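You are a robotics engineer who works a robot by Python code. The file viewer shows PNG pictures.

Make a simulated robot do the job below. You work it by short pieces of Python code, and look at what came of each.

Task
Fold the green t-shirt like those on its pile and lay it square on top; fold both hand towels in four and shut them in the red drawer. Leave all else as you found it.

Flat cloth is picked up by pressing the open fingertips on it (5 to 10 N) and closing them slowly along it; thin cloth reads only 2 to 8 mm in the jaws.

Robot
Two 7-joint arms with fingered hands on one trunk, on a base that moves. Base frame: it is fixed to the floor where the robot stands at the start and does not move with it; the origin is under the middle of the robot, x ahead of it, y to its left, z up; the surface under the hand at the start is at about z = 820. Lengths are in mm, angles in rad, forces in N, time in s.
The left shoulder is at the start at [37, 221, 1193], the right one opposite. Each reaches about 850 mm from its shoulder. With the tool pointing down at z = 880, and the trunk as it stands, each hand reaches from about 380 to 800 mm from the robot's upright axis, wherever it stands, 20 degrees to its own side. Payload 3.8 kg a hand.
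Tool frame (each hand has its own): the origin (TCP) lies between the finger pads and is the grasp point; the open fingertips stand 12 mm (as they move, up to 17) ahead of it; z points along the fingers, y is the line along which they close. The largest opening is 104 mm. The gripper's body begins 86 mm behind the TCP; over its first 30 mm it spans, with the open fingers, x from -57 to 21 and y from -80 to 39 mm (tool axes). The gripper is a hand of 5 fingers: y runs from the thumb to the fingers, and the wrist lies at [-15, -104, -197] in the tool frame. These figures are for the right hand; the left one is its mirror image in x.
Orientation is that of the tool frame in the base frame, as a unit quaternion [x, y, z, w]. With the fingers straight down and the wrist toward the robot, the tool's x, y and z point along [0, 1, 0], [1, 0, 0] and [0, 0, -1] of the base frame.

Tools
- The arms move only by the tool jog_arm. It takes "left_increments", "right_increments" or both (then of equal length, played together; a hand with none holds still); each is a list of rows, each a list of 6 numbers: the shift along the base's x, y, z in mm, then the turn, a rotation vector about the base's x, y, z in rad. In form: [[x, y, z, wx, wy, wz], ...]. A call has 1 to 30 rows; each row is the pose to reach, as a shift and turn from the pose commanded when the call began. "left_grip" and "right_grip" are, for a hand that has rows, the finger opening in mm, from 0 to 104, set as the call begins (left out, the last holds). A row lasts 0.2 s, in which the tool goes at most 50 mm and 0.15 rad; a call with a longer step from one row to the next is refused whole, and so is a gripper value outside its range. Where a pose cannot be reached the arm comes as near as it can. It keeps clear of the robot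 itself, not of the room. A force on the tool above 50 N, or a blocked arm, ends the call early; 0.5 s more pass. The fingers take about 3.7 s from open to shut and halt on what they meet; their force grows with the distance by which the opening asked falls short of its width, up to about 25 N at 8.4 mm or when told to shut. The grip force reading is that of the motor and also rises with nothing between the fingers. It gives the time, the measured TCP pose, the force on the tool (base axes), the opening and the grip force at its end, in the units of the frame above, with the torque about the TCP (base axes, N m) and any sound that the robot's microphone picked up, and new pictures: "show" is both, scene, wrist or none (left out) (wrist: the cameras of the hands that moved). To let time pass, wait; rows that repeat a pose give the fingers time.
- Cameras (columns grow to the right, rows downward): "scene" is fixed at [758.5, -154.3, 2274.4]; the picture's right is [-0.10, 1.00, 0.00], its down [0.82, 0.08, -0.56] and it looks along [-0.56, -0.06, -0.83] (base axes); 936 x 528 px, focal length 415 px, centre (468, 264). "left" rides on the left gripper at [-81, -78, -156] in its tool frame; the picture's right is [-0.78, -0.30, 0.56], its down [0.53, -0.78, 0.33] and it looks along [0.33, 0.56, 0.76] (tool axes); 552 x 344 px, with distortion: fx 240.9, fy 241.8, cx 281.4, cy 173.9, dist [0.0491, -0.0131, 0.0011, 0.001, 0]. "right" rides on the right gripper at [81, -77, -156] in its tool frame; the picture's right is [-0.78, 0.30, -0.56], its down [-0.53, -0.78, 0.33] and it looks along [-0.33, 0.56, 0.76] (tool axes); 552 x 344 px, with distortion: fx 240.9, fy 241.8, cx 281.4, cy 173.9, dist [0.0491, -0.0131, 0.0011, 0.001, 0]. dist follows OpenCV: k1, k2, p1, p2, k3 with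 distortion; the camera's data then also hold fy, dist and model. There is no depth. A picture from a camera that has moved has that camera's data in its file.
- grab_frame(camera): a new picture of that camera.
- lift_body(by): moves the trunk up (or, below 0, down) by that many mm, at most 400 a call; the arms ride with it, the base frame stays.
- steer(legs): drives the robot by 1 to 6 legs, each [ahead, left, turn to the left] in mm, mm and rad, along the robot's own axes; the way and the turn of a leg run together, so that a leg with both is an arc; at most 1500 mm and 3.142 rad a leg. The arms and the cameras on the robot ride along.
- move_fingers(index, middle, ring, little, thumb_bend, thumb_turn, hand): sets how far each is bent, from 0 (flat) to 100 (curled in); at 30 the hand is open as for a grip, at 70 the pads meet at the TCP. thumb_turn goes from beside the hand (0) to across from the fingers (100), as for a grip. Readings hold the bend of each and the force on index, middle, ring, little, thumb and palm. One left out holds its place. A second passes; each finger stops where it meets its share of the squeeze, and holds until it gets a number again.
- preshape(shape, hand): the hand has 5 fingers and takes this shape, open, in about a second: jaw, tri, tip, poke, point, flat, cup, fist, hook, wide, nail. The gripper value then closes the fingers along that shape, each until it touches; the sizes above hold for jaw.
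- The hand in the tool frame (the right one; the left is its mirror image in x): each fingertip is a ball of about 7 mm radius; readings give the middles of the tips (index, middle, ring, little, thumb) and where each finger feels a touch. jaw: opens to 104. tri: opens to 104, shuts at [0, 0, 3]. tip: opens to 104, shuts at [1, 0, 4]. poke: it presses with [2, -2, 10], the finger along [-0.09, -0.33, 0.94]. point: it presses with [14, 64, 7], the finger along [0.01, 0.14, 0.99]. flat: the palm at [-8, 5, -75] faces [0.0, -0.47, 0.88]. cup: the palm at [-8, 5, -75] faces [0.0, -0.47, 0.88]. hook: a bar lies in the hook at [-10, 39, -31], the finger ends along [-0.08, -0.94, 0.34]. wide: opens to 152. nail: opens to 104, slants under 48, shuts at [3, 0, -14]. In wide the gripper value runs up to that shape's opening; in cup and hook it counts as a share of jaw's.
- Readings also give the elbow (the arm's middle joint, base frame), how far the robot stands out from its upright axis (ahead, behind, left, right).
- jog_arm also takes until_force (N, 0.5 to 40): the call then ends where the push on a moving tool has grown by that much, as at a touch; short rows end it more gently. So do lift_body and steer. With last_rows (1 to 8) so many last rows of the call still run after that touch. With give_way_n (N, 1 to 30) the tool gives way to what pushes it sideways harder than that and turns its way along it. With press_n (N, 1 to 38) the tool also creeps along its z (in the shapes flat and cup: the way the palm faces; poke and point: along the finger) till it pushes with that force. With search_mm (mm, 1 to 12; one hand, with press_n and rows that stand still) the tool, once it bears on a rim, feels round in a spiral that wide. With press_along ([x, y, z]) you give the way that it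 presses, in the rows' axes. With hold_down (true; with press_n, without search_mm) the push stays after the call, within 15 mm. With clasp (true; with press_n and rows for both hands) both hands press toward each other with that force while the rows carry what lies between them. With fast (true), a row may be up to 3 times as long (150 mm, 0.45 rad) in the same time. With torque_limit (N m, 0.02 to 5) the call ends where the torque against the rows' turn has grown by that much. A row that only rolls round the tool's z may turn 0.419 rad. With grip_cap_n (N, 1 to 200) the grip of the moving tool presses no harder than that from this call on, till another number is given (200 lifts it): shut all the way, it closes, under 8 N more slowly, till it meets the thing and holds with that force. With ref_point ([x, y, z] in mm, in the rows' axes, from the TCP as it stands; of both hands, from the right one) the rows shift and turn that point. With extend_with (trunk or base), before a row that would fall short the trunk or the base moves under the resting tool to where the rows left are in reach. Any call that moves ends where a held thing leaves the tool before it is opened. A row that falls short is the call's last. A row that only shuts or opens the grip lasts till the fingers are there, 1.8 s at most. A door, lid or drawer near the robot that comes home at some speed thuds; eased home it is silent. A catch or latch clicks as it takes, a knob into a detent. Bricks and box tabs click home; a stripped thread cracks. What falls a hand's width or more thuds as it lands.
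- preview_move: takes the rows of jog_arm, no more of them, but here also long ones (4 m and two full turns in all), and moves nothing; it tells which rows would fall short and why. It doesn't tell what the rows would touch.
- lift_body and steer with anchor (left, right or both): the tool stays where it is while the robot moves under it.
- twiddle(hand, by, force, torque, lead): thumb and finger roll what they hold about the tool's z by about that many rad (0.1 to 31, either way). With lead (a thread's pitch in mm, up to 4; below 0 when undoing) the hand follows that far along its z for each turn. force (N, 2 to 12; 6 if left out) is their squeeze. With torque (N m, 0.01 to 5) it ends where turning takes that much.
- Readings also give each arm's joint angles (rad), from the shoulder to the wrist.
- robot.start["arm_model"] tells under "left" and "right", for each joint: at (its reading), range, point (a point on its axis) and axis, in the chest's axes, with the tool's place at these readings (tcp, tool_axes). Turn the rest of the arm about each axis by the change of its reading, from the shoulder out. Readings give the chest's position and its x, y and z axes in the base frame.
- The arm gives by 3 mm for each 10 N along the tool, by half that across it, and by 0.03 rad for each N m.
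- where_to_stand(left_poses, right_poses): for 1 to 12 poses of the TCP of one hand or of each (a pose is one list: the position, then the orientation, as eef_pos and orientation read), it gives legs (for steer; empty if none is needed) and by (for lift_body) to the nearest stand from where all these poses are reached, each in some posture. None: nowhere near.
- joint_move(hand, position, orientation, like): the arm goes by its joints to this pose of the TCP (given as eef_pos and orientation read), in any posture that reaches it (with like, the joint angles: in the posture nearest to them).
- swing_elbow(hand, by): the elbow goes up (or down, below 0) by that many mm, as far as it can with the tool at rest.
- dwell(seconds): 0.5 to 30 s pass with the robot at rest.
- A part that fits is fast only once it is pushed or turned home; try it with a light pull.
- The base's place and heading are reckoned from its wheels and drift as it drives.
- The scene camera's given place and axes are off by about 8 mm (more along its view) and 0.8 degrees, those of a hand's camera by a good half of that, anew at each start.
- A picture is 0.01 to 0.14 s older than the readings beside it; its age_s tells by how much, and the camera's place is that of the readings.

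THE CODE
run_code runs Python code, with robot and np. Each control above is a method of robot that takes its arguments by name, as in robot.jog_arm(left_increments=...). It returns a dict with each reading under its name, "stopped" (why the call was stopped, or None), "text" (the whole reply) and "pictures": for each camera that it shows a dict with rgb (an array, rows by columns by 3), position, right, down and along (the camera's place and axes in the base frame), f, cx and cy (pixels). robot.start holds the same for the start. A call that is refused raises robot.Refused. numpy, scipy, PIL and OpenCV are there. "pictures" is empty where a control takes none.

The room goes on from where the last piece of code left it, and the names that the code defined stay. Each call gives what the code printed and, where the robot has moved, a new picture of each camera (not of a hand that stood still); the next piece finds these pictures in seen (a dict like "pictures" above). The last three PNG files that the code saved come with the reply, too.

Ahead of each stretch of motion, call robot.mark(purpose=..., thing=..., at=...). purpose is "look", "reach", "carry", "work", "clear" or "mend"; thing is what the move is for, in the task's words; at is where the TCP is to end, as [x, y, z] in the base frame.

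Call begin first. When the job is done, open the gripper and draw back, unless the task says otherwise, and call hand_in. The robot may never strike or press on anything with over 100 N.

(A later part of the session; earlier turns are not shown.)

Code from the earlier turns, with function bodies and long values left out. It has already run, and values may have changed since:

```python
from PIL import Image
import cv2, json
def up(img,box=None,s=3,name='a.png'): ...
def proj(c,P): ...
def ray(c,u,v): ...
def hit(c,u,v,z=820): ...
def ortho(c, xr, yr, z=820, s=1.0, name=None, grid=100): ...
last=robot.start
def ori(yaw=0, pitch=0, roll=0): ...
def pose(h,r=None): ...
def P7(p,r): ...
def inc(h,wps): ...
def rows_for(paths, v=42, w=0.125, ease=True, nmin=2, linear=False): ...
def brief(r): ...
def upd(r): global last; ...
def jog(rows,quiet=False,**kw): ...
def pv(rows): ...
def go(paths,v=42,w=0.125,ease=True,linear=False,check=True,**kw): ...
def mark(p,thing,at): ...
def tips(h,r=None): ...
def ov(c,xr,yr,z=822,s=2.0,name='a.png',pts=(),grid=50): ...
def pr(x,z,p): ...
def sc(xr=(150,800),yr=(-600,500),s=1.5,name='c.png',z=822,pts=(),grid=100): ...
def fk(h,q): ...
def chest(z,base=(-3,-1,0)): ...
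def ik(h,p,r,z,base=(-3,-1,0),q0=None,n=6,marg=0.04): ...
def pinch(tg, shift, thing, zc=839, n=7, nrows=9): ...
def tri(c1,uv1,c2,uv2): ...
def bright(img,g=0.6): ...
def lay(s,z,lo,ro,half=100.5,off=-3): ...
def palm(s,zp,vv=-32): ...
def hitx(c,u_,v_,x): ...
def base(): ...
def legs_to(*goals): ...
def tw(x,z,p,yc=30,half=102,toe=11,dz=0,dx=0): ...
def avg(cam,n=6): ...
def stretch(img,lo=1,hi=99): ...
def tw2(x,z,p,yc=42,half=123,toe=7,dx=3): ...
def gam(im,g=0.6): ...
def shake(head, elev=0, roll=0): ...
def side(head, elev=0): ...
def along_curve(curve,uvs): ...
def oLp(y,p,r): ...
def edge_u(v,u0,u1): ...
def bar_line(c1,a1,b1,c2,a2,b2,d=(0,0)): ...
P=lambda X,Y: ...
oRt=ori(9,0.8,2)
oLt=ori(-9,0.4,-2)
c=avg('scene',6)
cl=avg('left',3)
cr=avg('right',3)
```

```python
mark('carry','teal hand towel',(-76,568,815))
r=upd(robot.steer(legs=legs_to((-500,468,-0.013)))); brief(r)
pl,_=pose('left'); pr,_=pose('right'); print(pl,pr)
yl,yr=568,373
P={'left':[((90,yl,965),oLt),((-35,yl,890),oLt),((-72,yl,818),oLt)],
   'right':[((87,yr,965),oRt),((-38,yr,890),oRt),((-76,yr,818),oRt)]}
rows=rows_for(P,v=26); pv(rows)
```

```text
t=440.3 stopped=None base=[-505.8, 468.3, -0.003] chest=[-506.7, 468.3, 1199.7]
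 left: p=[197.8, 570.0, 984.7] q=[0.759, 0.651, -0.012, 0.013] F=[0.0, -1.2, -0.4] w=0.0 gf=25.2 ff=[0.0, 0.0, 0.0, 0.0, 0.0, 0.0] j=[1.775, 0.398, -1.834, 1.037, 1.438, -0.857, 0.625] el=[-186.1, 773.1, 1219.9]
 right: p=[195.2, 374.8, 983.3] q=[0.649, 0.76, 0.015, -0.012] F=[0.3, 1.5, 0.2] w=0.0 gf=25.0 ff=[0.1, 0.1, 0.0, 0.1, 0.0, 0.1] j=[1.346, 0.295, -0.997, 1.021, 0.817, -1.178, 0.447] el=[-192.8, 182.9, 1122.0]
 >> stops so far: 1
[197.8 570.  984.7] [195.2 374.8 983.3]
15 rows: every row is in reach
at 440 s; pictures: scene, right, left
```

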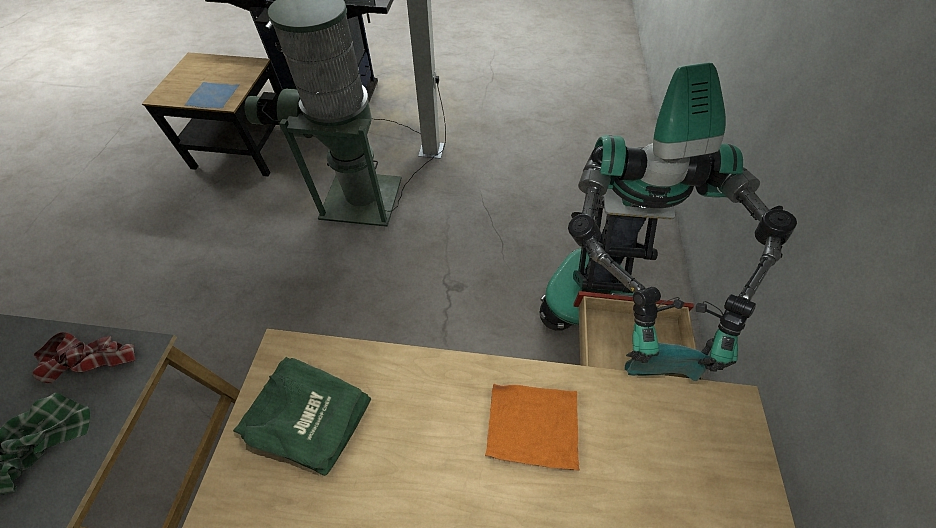

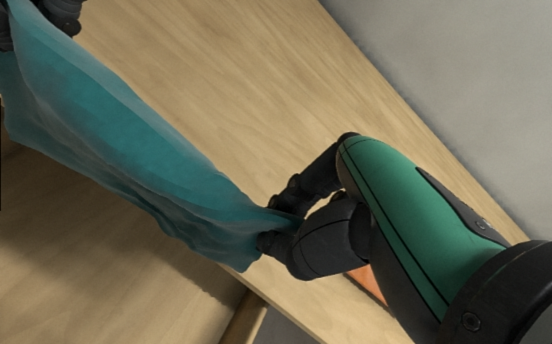

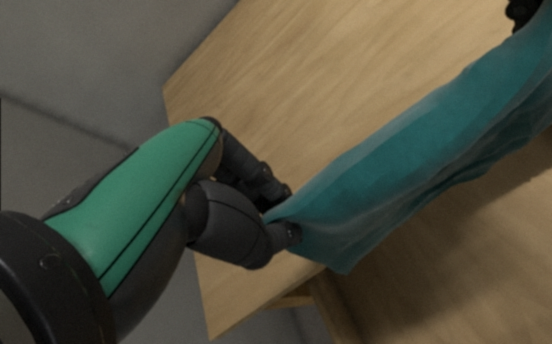

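```python
r=jog(rows)
c=avg('scene',6)
up(gam(c['rgb'],0.8),(560,250,770,410),5,'a.png')
cl=avg('left',3); cr=avg('right',3)
Image.fromarray(np.vstack([cv2.resize(gam(cl['rgb'],0.6),None,fx=1.8,fy=1.8),cv2.resize(gam(cr['rgb'],0.6),None,fx=1.8,fy=1.8)]).astype(np.uint8)).save('b.png')
```

```text
t=446.1 stopped=None base=[-505.6, 468.3, -0.003] chest=[-507.4, 468.2, 1199.3]
 left: p=[-72.7, 567.5, 818.9] q=[0.759, 0.651, -0.011, 0.013] F=[-0.1, -1.2, -0.2] w=0.0 gf=25.1 ff=[0.0, 0.1, 0.0, 0.0, 0.0, 0.0] j=[1.607, 0.833, -2.105, 2.131, 0.464, -0.995, 1.641] el=[-250.0, 886.0, 1169.1]
 right: p=[-76.5, 372.8, 818.6] q=[0.649, 0.761, 0.019, -0.009] F=[0.0, 0.9, 0.5] w=0.0 gf=24.8 ff=[0.1, 0.1, 0.1, 0.1, 0.0, 0.0] j=[0.723, 0.848, -1.169, 2.129, 0.335, -1.201, 1.103] el=[-336.2, 43.9, 1031.0]
 >> left joints allow a turn about the tool's z of: [0.873, -1.92]
 >> right joints allow a turn about the tool's z of: [1.047, -3.84]
 >> stops so far: 1
at 447 s; pictures: scene, right, left, a.png, b.png
```

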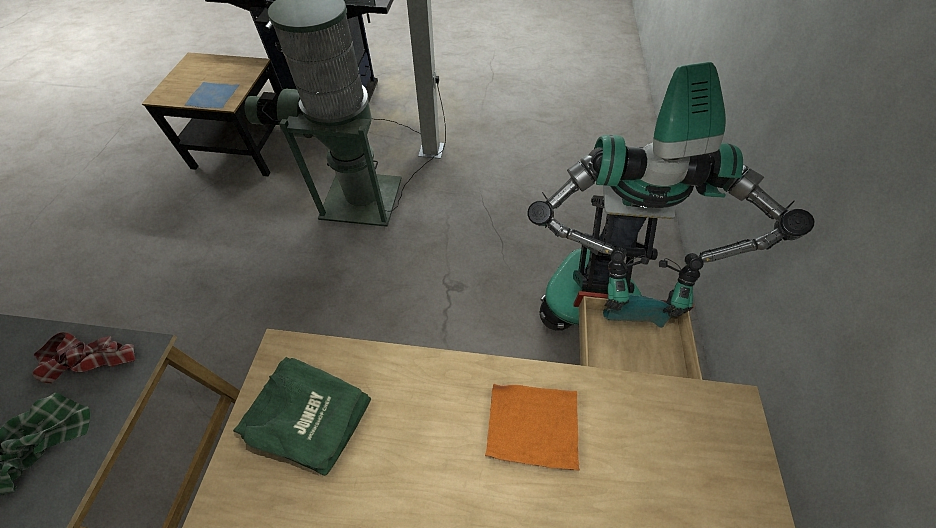

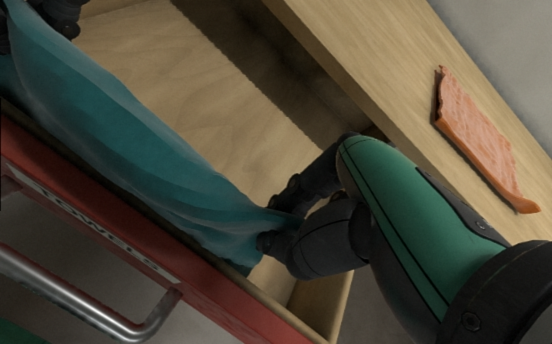

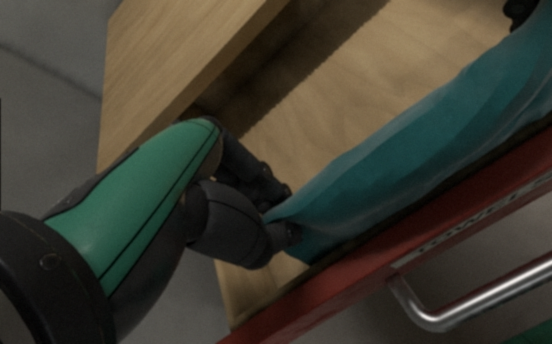

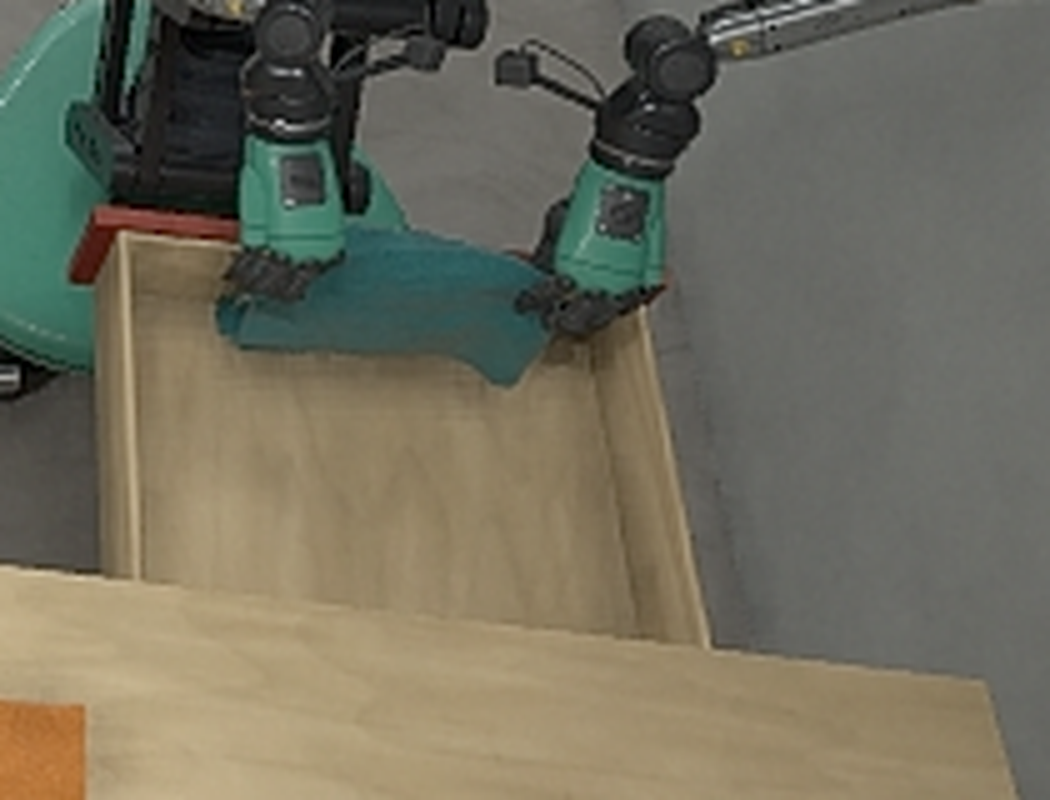

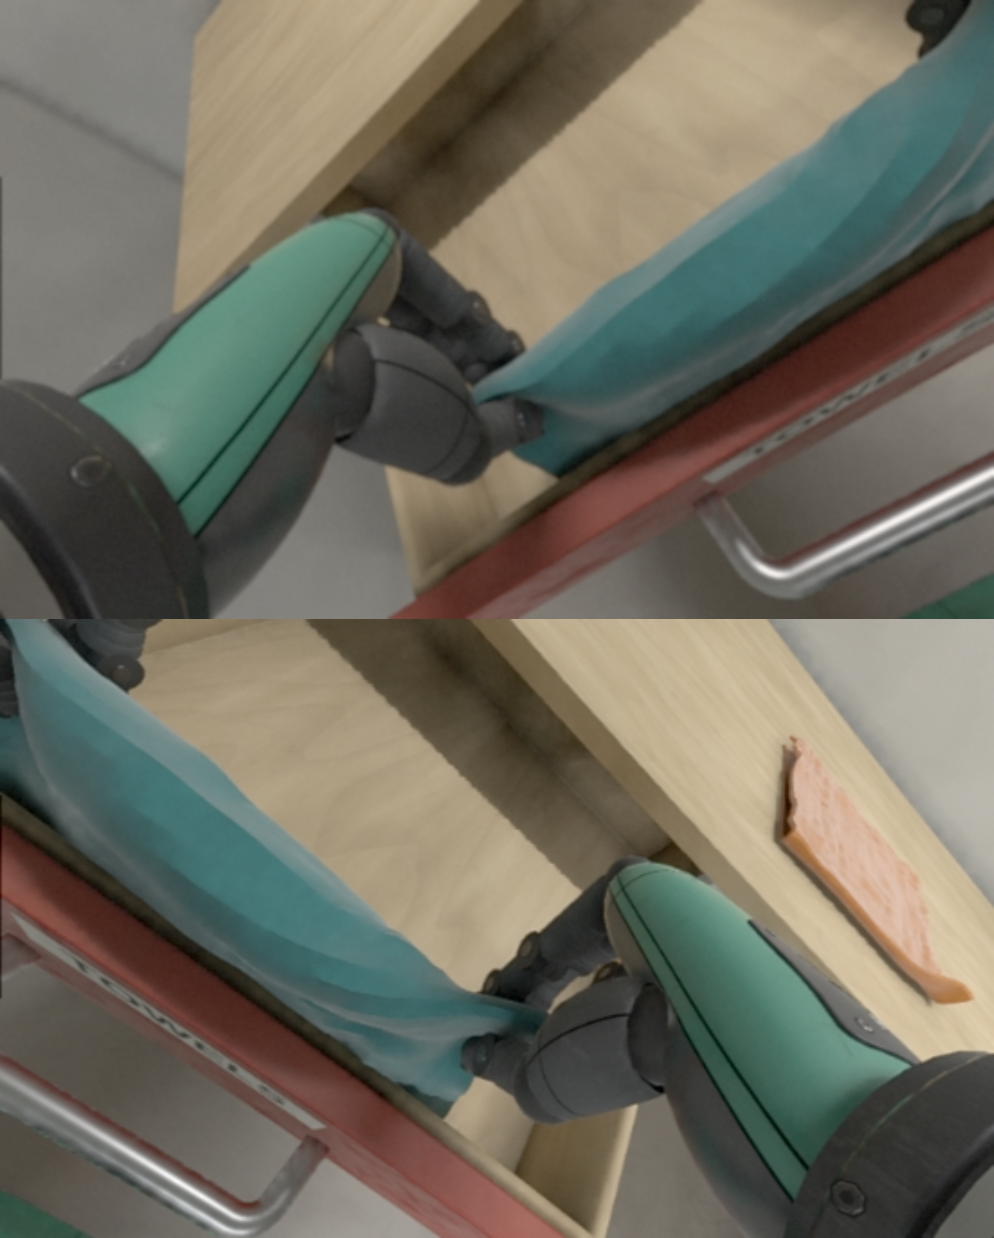

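```python
print(pose('left')[0],pose('right')[0],base())
c=avg('scene',4)
c2=dict(c); c2['position']=np.array(c['position'])+(np.array([-72.7,567.5,818.9])-np.array([335.2,618.9,985.1]))
print('far fold corner',tri(c,(662+4.3,327+2.4),c2,(718+4.3,422+2.4)))
c2['position']=np.array(c['position'])+(np.array([-76.5,372.8,818.6])-np.array([332.4,423.7,984.3]))
print('far hem corner',tri(c,(560+240/5+4.3,250+345/5+2.4),c2,(590+288/5+4.3,320+452/5+2.4)))
print('inner hem corner',tri(c,(560+220/5+4.3,250+330/5+2.4),c2,(590+268/5+4.3,320+432/5+2.4)))
for nm,uv in {'floor front right':(560+135/5,250+290/5),'floor front left':(560+590/5,250+340/5)}.items():
    print(nm,hit(c,uv[0]+4.3,uv[1]+2.4,670).round())
for nm,uv in {'edge r':(560+140/5,250+580/5),'edge l':(560+710/5,250+648/5)}.items():
    print(nm,hit(c,uv[0]+4.3,uv[1]+2.4,820).round())
oL2=ori(-9,-10,-2); oR2=ori(9,-10,2)
oL1=ori(-9,-5,-2); oR1=ori(9,-5,2)
P={'left':[((-60,567,806),oLt),((0,566,783),oLt),((48,565,746),oL1),((90,564,701),oL2)],
   'right':[((-64,372,806),oRt),((-4,371,783),oRt),((44,370,746),oR1),((86,369,701),oR2)]}
rows=rows_for(P,v=14); pv(rows)
```

```text
[-72.7 567.5 818.9] [-76.5 372.8 818.6] [-5.056e+02  4.683e+02 -3.000e-03]
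far fold corner (array([-51., 585., 704.]), 5.4)
far hem corner (array([-69., 368., 698.]), 7.6)
inner hem corner (array([-77., 351., 707.]), 4.2)
floor front right [-130.  295.  670.]
floor front left [-120.  679.  670.]
edge r [191. 241. 820.]
edge l [201. 641. 820.]
17 rows: every row is in reach
at 447 s; pictures: scene
```

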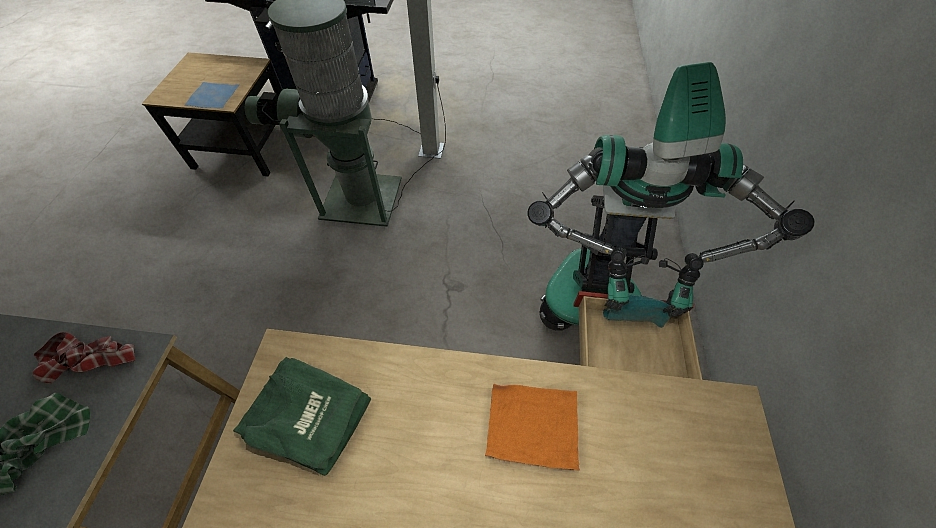

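```python
P={'left':[((-67,567,797),oLt),((14,566,765),oLt),((56,565,735),oL1),((90,564,700),oL2)],
   'right':[((-71,372,797),oRt),((10,371,765),oRt),((52,370,735),oR1),((86,369,700),oR2)]}
mark('work','teal hand towel',(90,564,700))
r=go(P,v=14,until_force=None) if False else go(P,v=14)
c=avg('scene',6)
up(gam(c['rgb'],0.8),(560,250,770,410),5,'a.png')
cl=avg('left',3); cr=avg('right',3)
Image.fromarray(np.vstack([cv2.resize(gam(cl['rgb'],0.6),None,fx=1.8,fy=1.8),cv2.resize(gam(cr['rgb'],0.6),None,fx=1.8,fy=1.8)]).astype(np.uint8)).save('b.png')
```

```text
t=450.5 stopped=None base=[-505.8, 468.3, -0.003] chest=[-515.2, 468.0, 1200.5]
 left: p=[87.2, 562.4, 715.3] q=[0.758, 0.646, -0.073, -0.054] F=[-8.2, 1.9, 28.8] w=0.0 gf=25.1 ff=[0.1, 0.0, 0.1, 0.0, 0.0, 0.0] j=[1.426, 0.302, -2.115, 0.995, 1.318, -0.553, 0.874] el=[-191.0, 749.0, 1115.2]
 right: p=[83.5, 371.0, 713.3] q=[0.646, 0.758, -0.055, -0.071] F=[-6.0, -0.4, 22.0] w=0.0 gf=25.2 ff=[0.0, 0.0, 0.0, 0.0, 0.0, 0.0] j=[0.956, 0.321, -1.178, 0.993, 0.726, -0.895, 0.562] el=[-246.1, 177.9, 1020.9]
 >> left joints allow a turn about the tool's z of: [0.175, -1.047]
 >> right joints allow a turn about the tool's z of: [1.047, -0.698]
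 >> stops so far: 1
at 450 s; pictures: scene, right, left, a.png, b.png
```

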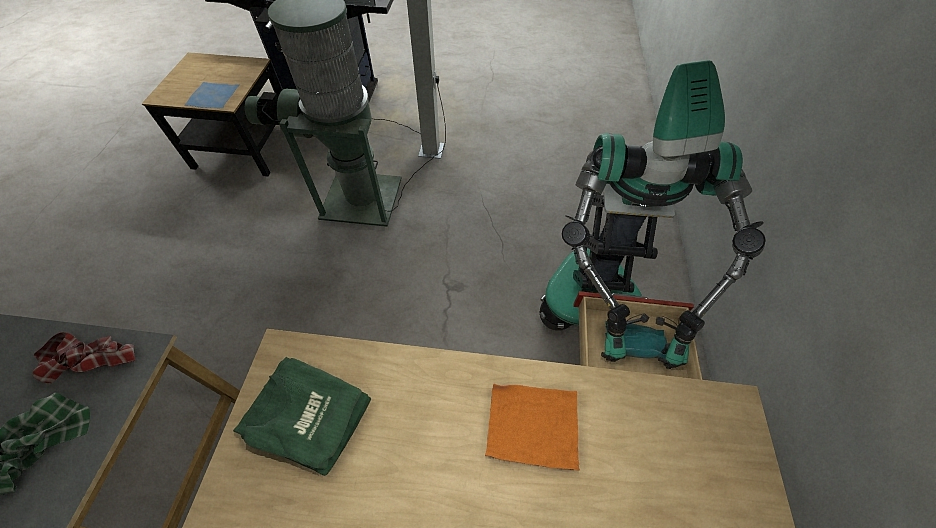

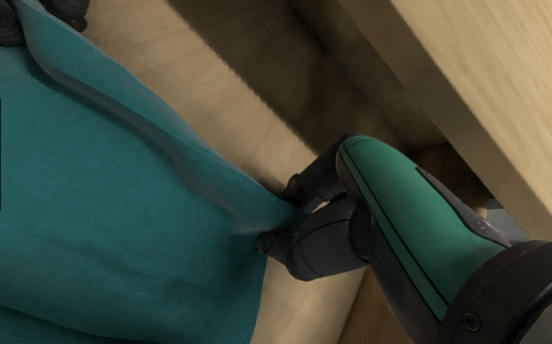

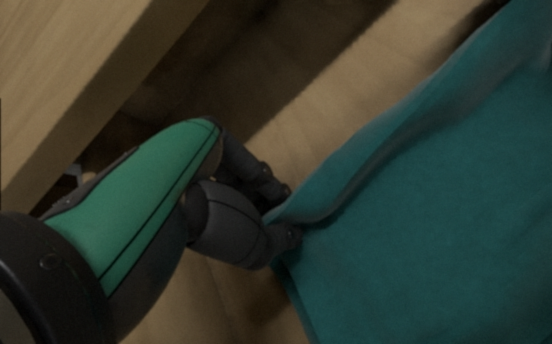

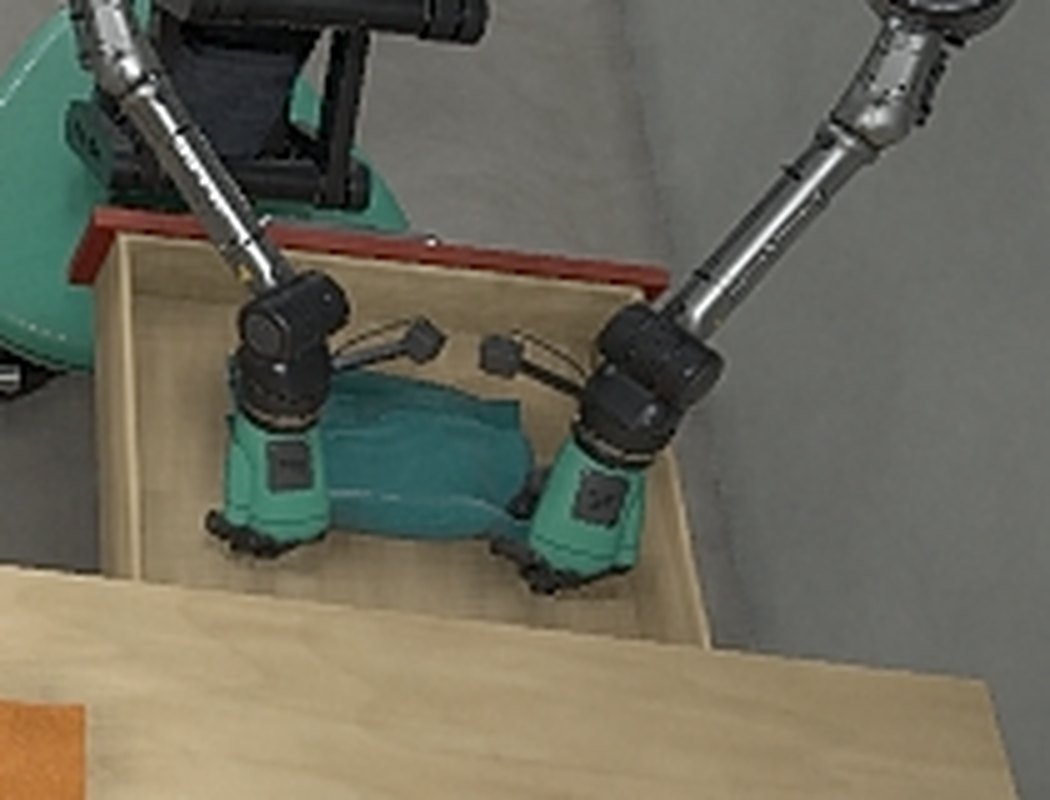

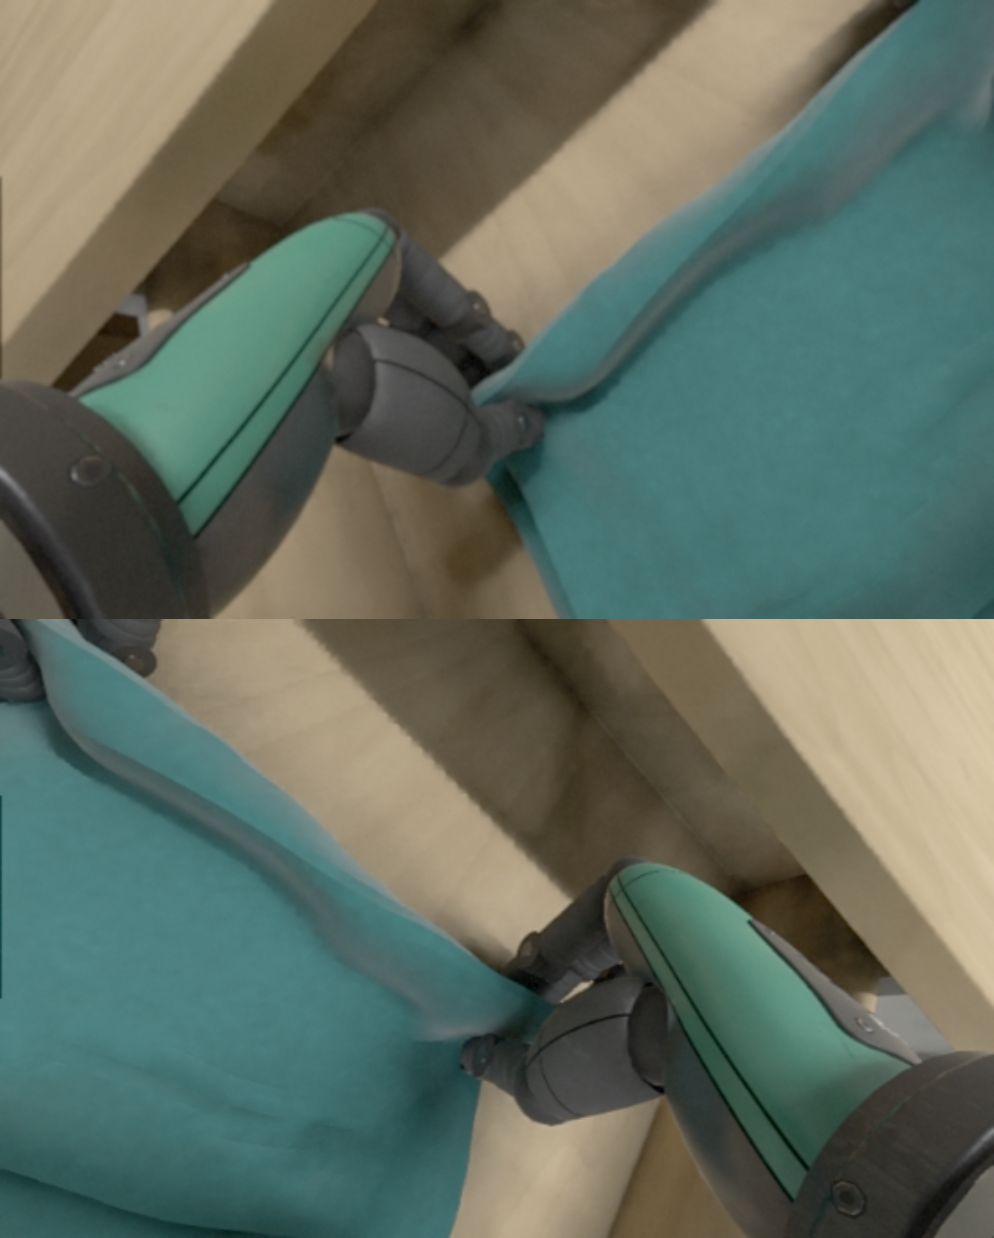

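```python
c=avg('scene',12)
up(gam(c['rgb'],0.6),(595,305,705,385),10,'a.png')
ov(dict(c,rgb=gam(c['rgb'],0.6)),(-160,200),(230,720),705,2.2,'b.png')
Image.fromarray(np.vstack([cv2.resize(gam(cl['rgb'],0.45),None,fx=1.8,fy=1.8),cv2.resize(gam(cr['rgb'],0.45),None,fx=1.8,fy=1.8)]).astype(np.uint8)).save('c.png')
print(tips('left'),tips('right'))
```

```text
[[ 89.36766094 554.25180182 710.22672566]
 [ 93.20577658 574.93066977 710.37933308]
 [ 92.36839565 587.79642235 714.53880465]
 [ 97.91912661 604.79244144 725.2015773 ]
 [ 70.58979478 566.11321535 715.1479665 ]] [[ 83.37274173 378.40950251 709.62534657]
 [ 85.94928766 359.62921358 707.9815222 ]
 [ 87.82506875 343.94739796 712.69131033]
 [ 93.4593434  329.03453666 723.53481148]
 [ 65.53818326 370.43390503 712.49211637]]
at 450 s; pictures: a.png, b.png, c.png
```

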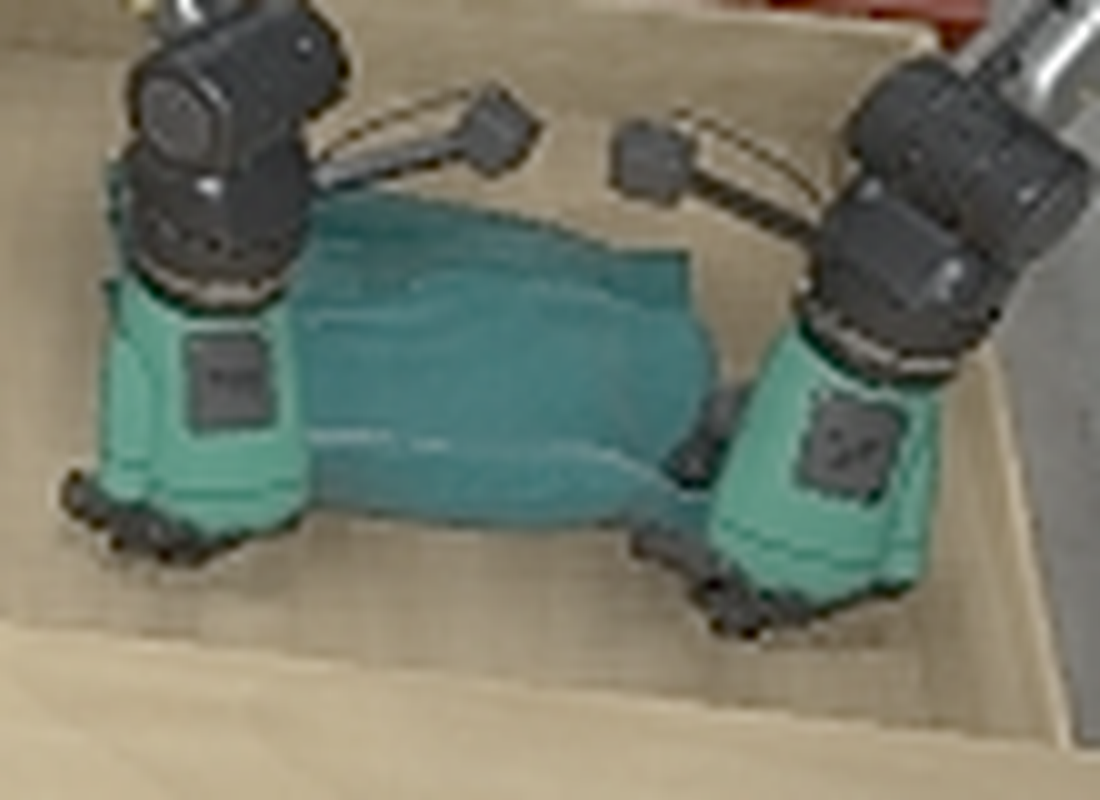

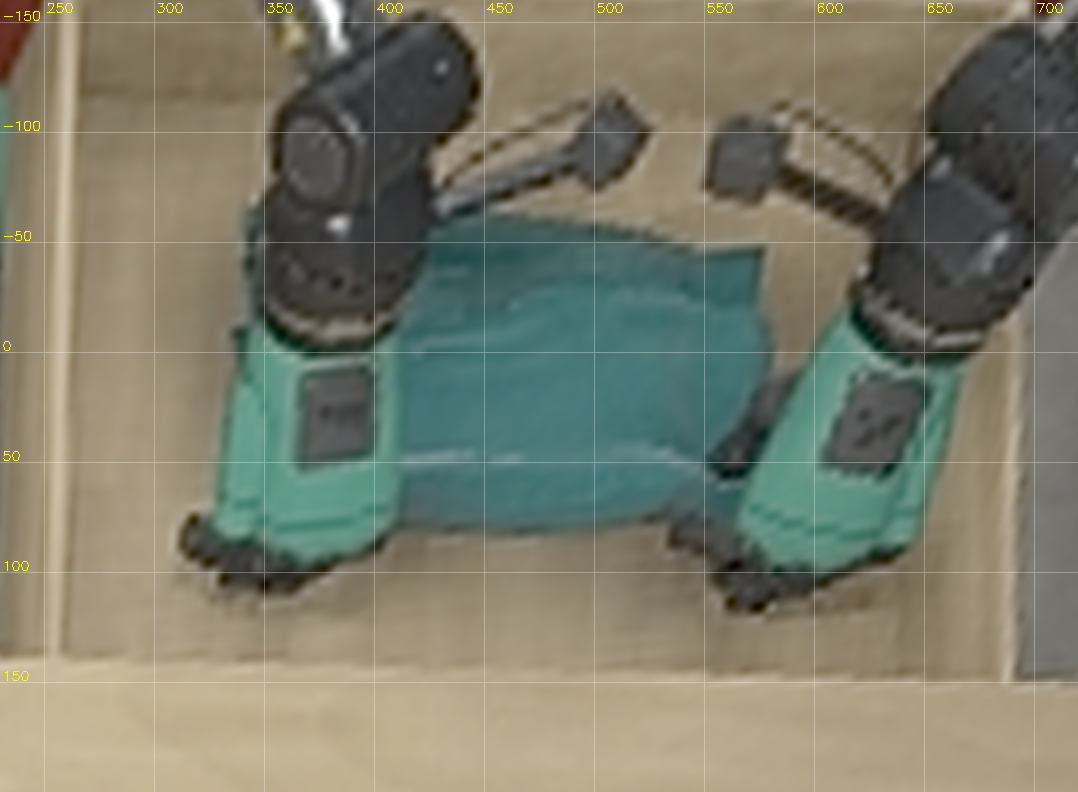

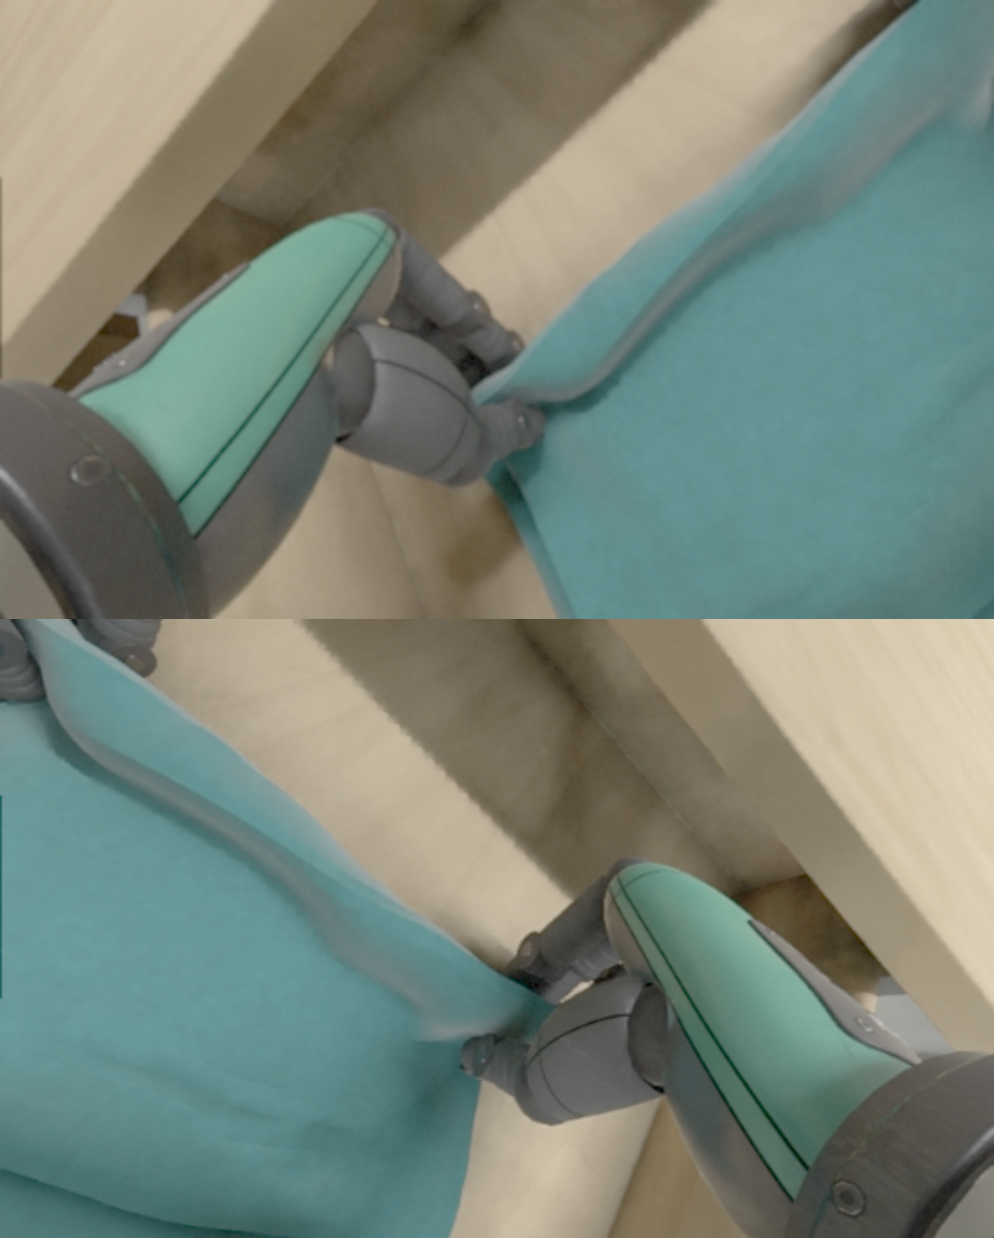

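```python
def setcmd(h,p,o):
    last[h+'_eef_pos']=[float(a) for a in p]; last[h+'_orientation']=[float(a) for a in o.as_quat()]
setcmd('left',(90,564,700),oL2); setcmd('right',(86,369,700),oR2)
P={'left':[((86,564,735),oL2),((20,565,825),oL1),((-72,567,858),oLt)],
   'right':[((82,369,735),oR2),((16,370,825),oR1),((-76,372,858),oRt)]}
mark('mend','teal hand towel',(-72,567,858))
r=go(P,v=22)
c=avg('scene',8)
up(gam(c['rgb'],0.7),(560,250,770,410),5,'a.png')
cl=avg('left',3); cr=avg('right',3)
Image.fromarray(np.vstack([cv2.resize(gam(cl['rgb'],0.6),None,fx=1.8,fy=1.8),cv2.resize(gam(cr['rgb'],0.6),None,fx=1.8,fy=1.8)]).astype(np.uint8)).save('b.png')
```

```text
t=453.6 stopped=None base=[-505.6, 468.3, -0.003] chest=[-507.4, 468.4, 1199.5]
 left: p=[-72.2, 567.0, 857.8] q=[0.761, 0.648, -0.01, 0.013] F=[-0.1, -1.2, -0.4] w=0.0 gf=25.7 ff=[0.0, 0.0, 0.1, 0.0, 0.0, 0.1] j=[1.789, 0.834, -2.176, 2.199, 0.578, -0.99, 1.642] el=[-249.8, 886.9, 1206.0]
 right: p=[-76.4, 372.5, 858.2] q=[0.649, 0.76, 0.015, -0.009] F=[-0.2, 1.3, 0.1] w=0.0 gf=25.1 ff=[0.1, 0.0, 0.0, 0.1, 0.0, 0.0] j=[0.812, 0.871, -1.161, 2.199, 0.429, -1.286, 1.101] el=[-325.2, 39.9, 1047.1]
 >> left joints allow a turn about the tool's z of: [0.698, -1.92]
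 >> right joints allow a turn about the tool's z of: [1.92, -4.014]
 >> stops so far: 1
at 455 s; pictures: scene, right, left, a.png, b.png
```

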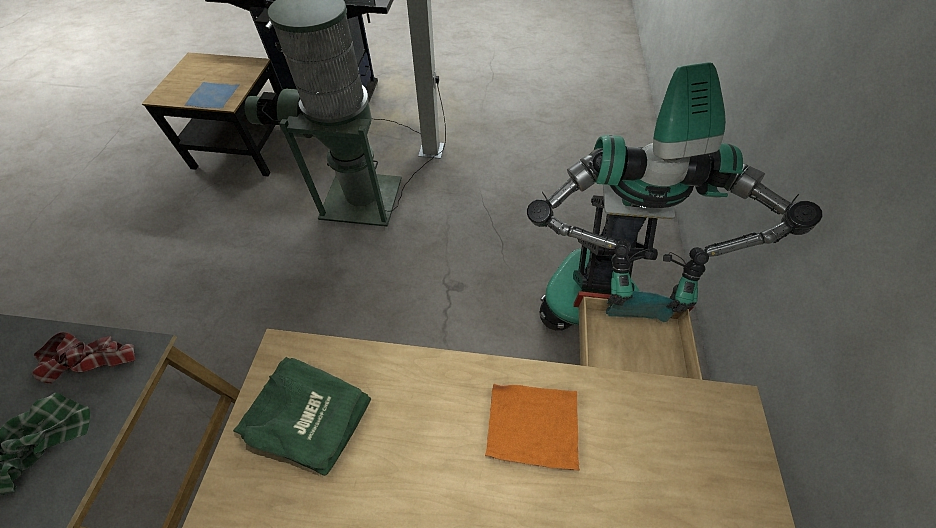

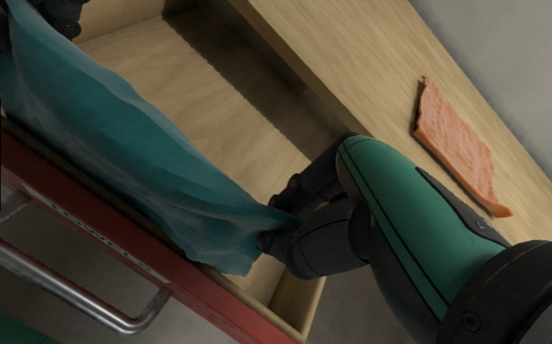

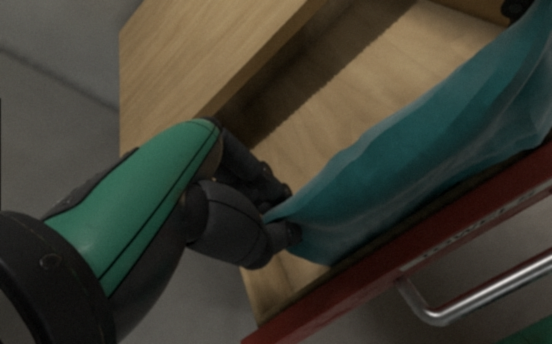

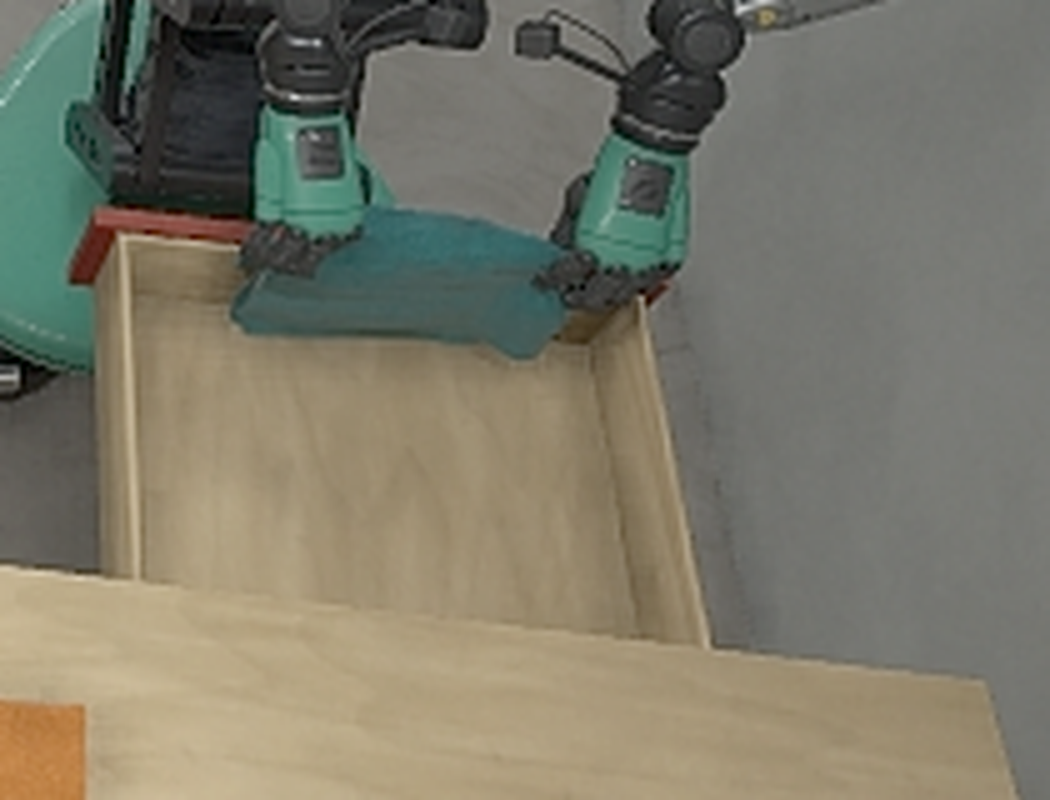

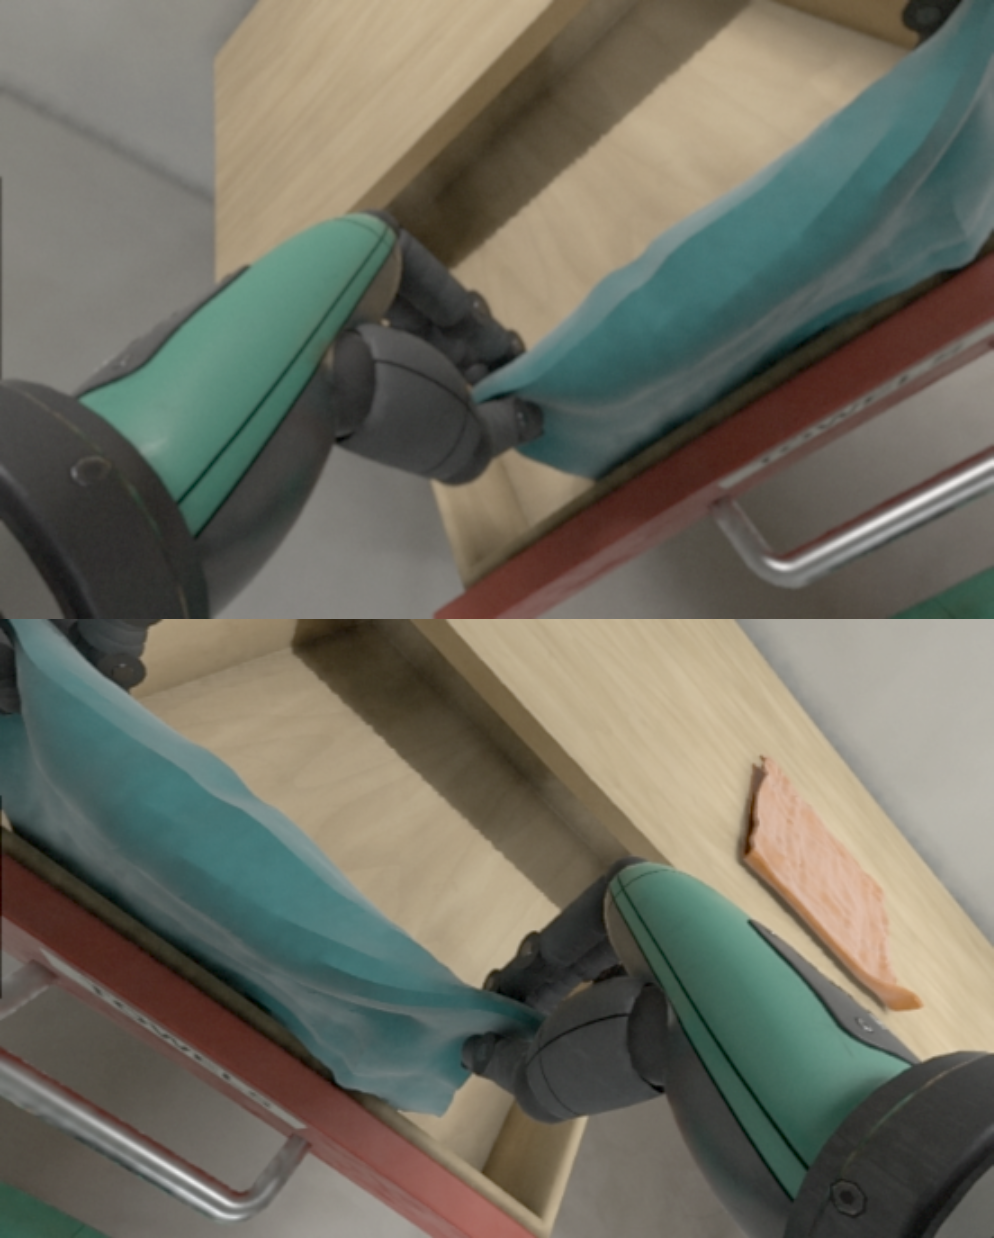

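```python
P={'left':[((-67,567,829),oLt),((24,566,799),oLt),((64,565,768),oL1),((94,564,730),oL2)],
   'right':[((-71,372,829),oRt),((20,371,799),oRt),((60,370,768),oR1),((90,369,729),oR2)]}
mark('work','teal hand towel',(94,564,730))
r=go(P,v=13)
c=avg('scene',12)
up(gam(c['rgb'],0.6),(595,305,705,385),10,'a.png')
cl=avg('left',3); cr=avg('right',3)
Image.fromarray(np.vstack([cv2.resize(gam(cl['rgb'],0.5),None,fx=1.8,fy=1.8),cv2.resize(gam(cr['rgb'],0.5),None,fx=1.8,fy=1.8)]).astype(np.uint8)).save('b.png')
```

```text
t=458.9 stopped=None base=[-505.6, 468.3, -0.003] chest=[-507.4, 468.4, 1199.7]
 left: p=[94.1, 564.0, 729.7] q=[0.758, 0.647, -0.07, -0.054] F=[-0.4, -1.4, 0.8] w=0.0 gf=24.7 ff=[0.1, 0.0, 0.2, 0.0, 0.1, 0.1] j=[1.47, 0.337, -2.108, 1.066, 1.281, -0.581, 0.915] el=[-190.0, 759.2, 1126.9]
 right: p=[90.4, 369.1, 729.3] q=[0.647, 0.757, -0.054, -0.068] F=[0.0, 1.7, 0.8] w=0.0 gf=25.2 ff=[0.0, 0.0, 0.0, 0.1, 0.1, 0.0] j=[0.986, 0.365, -1.201, 1.068, 0.737, -0.929, 0.599] el=[-243.1, 166.0, 1028.0]
 >> left joints allow a turn about the tool's z of: [0.175, -1.047]
 >> right joints allow a turn about the tool's z of: [1.047, -0.873]
 >> stops so far: 1
at 459 s; pictures: scene, right, left, a.png, b.png
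```

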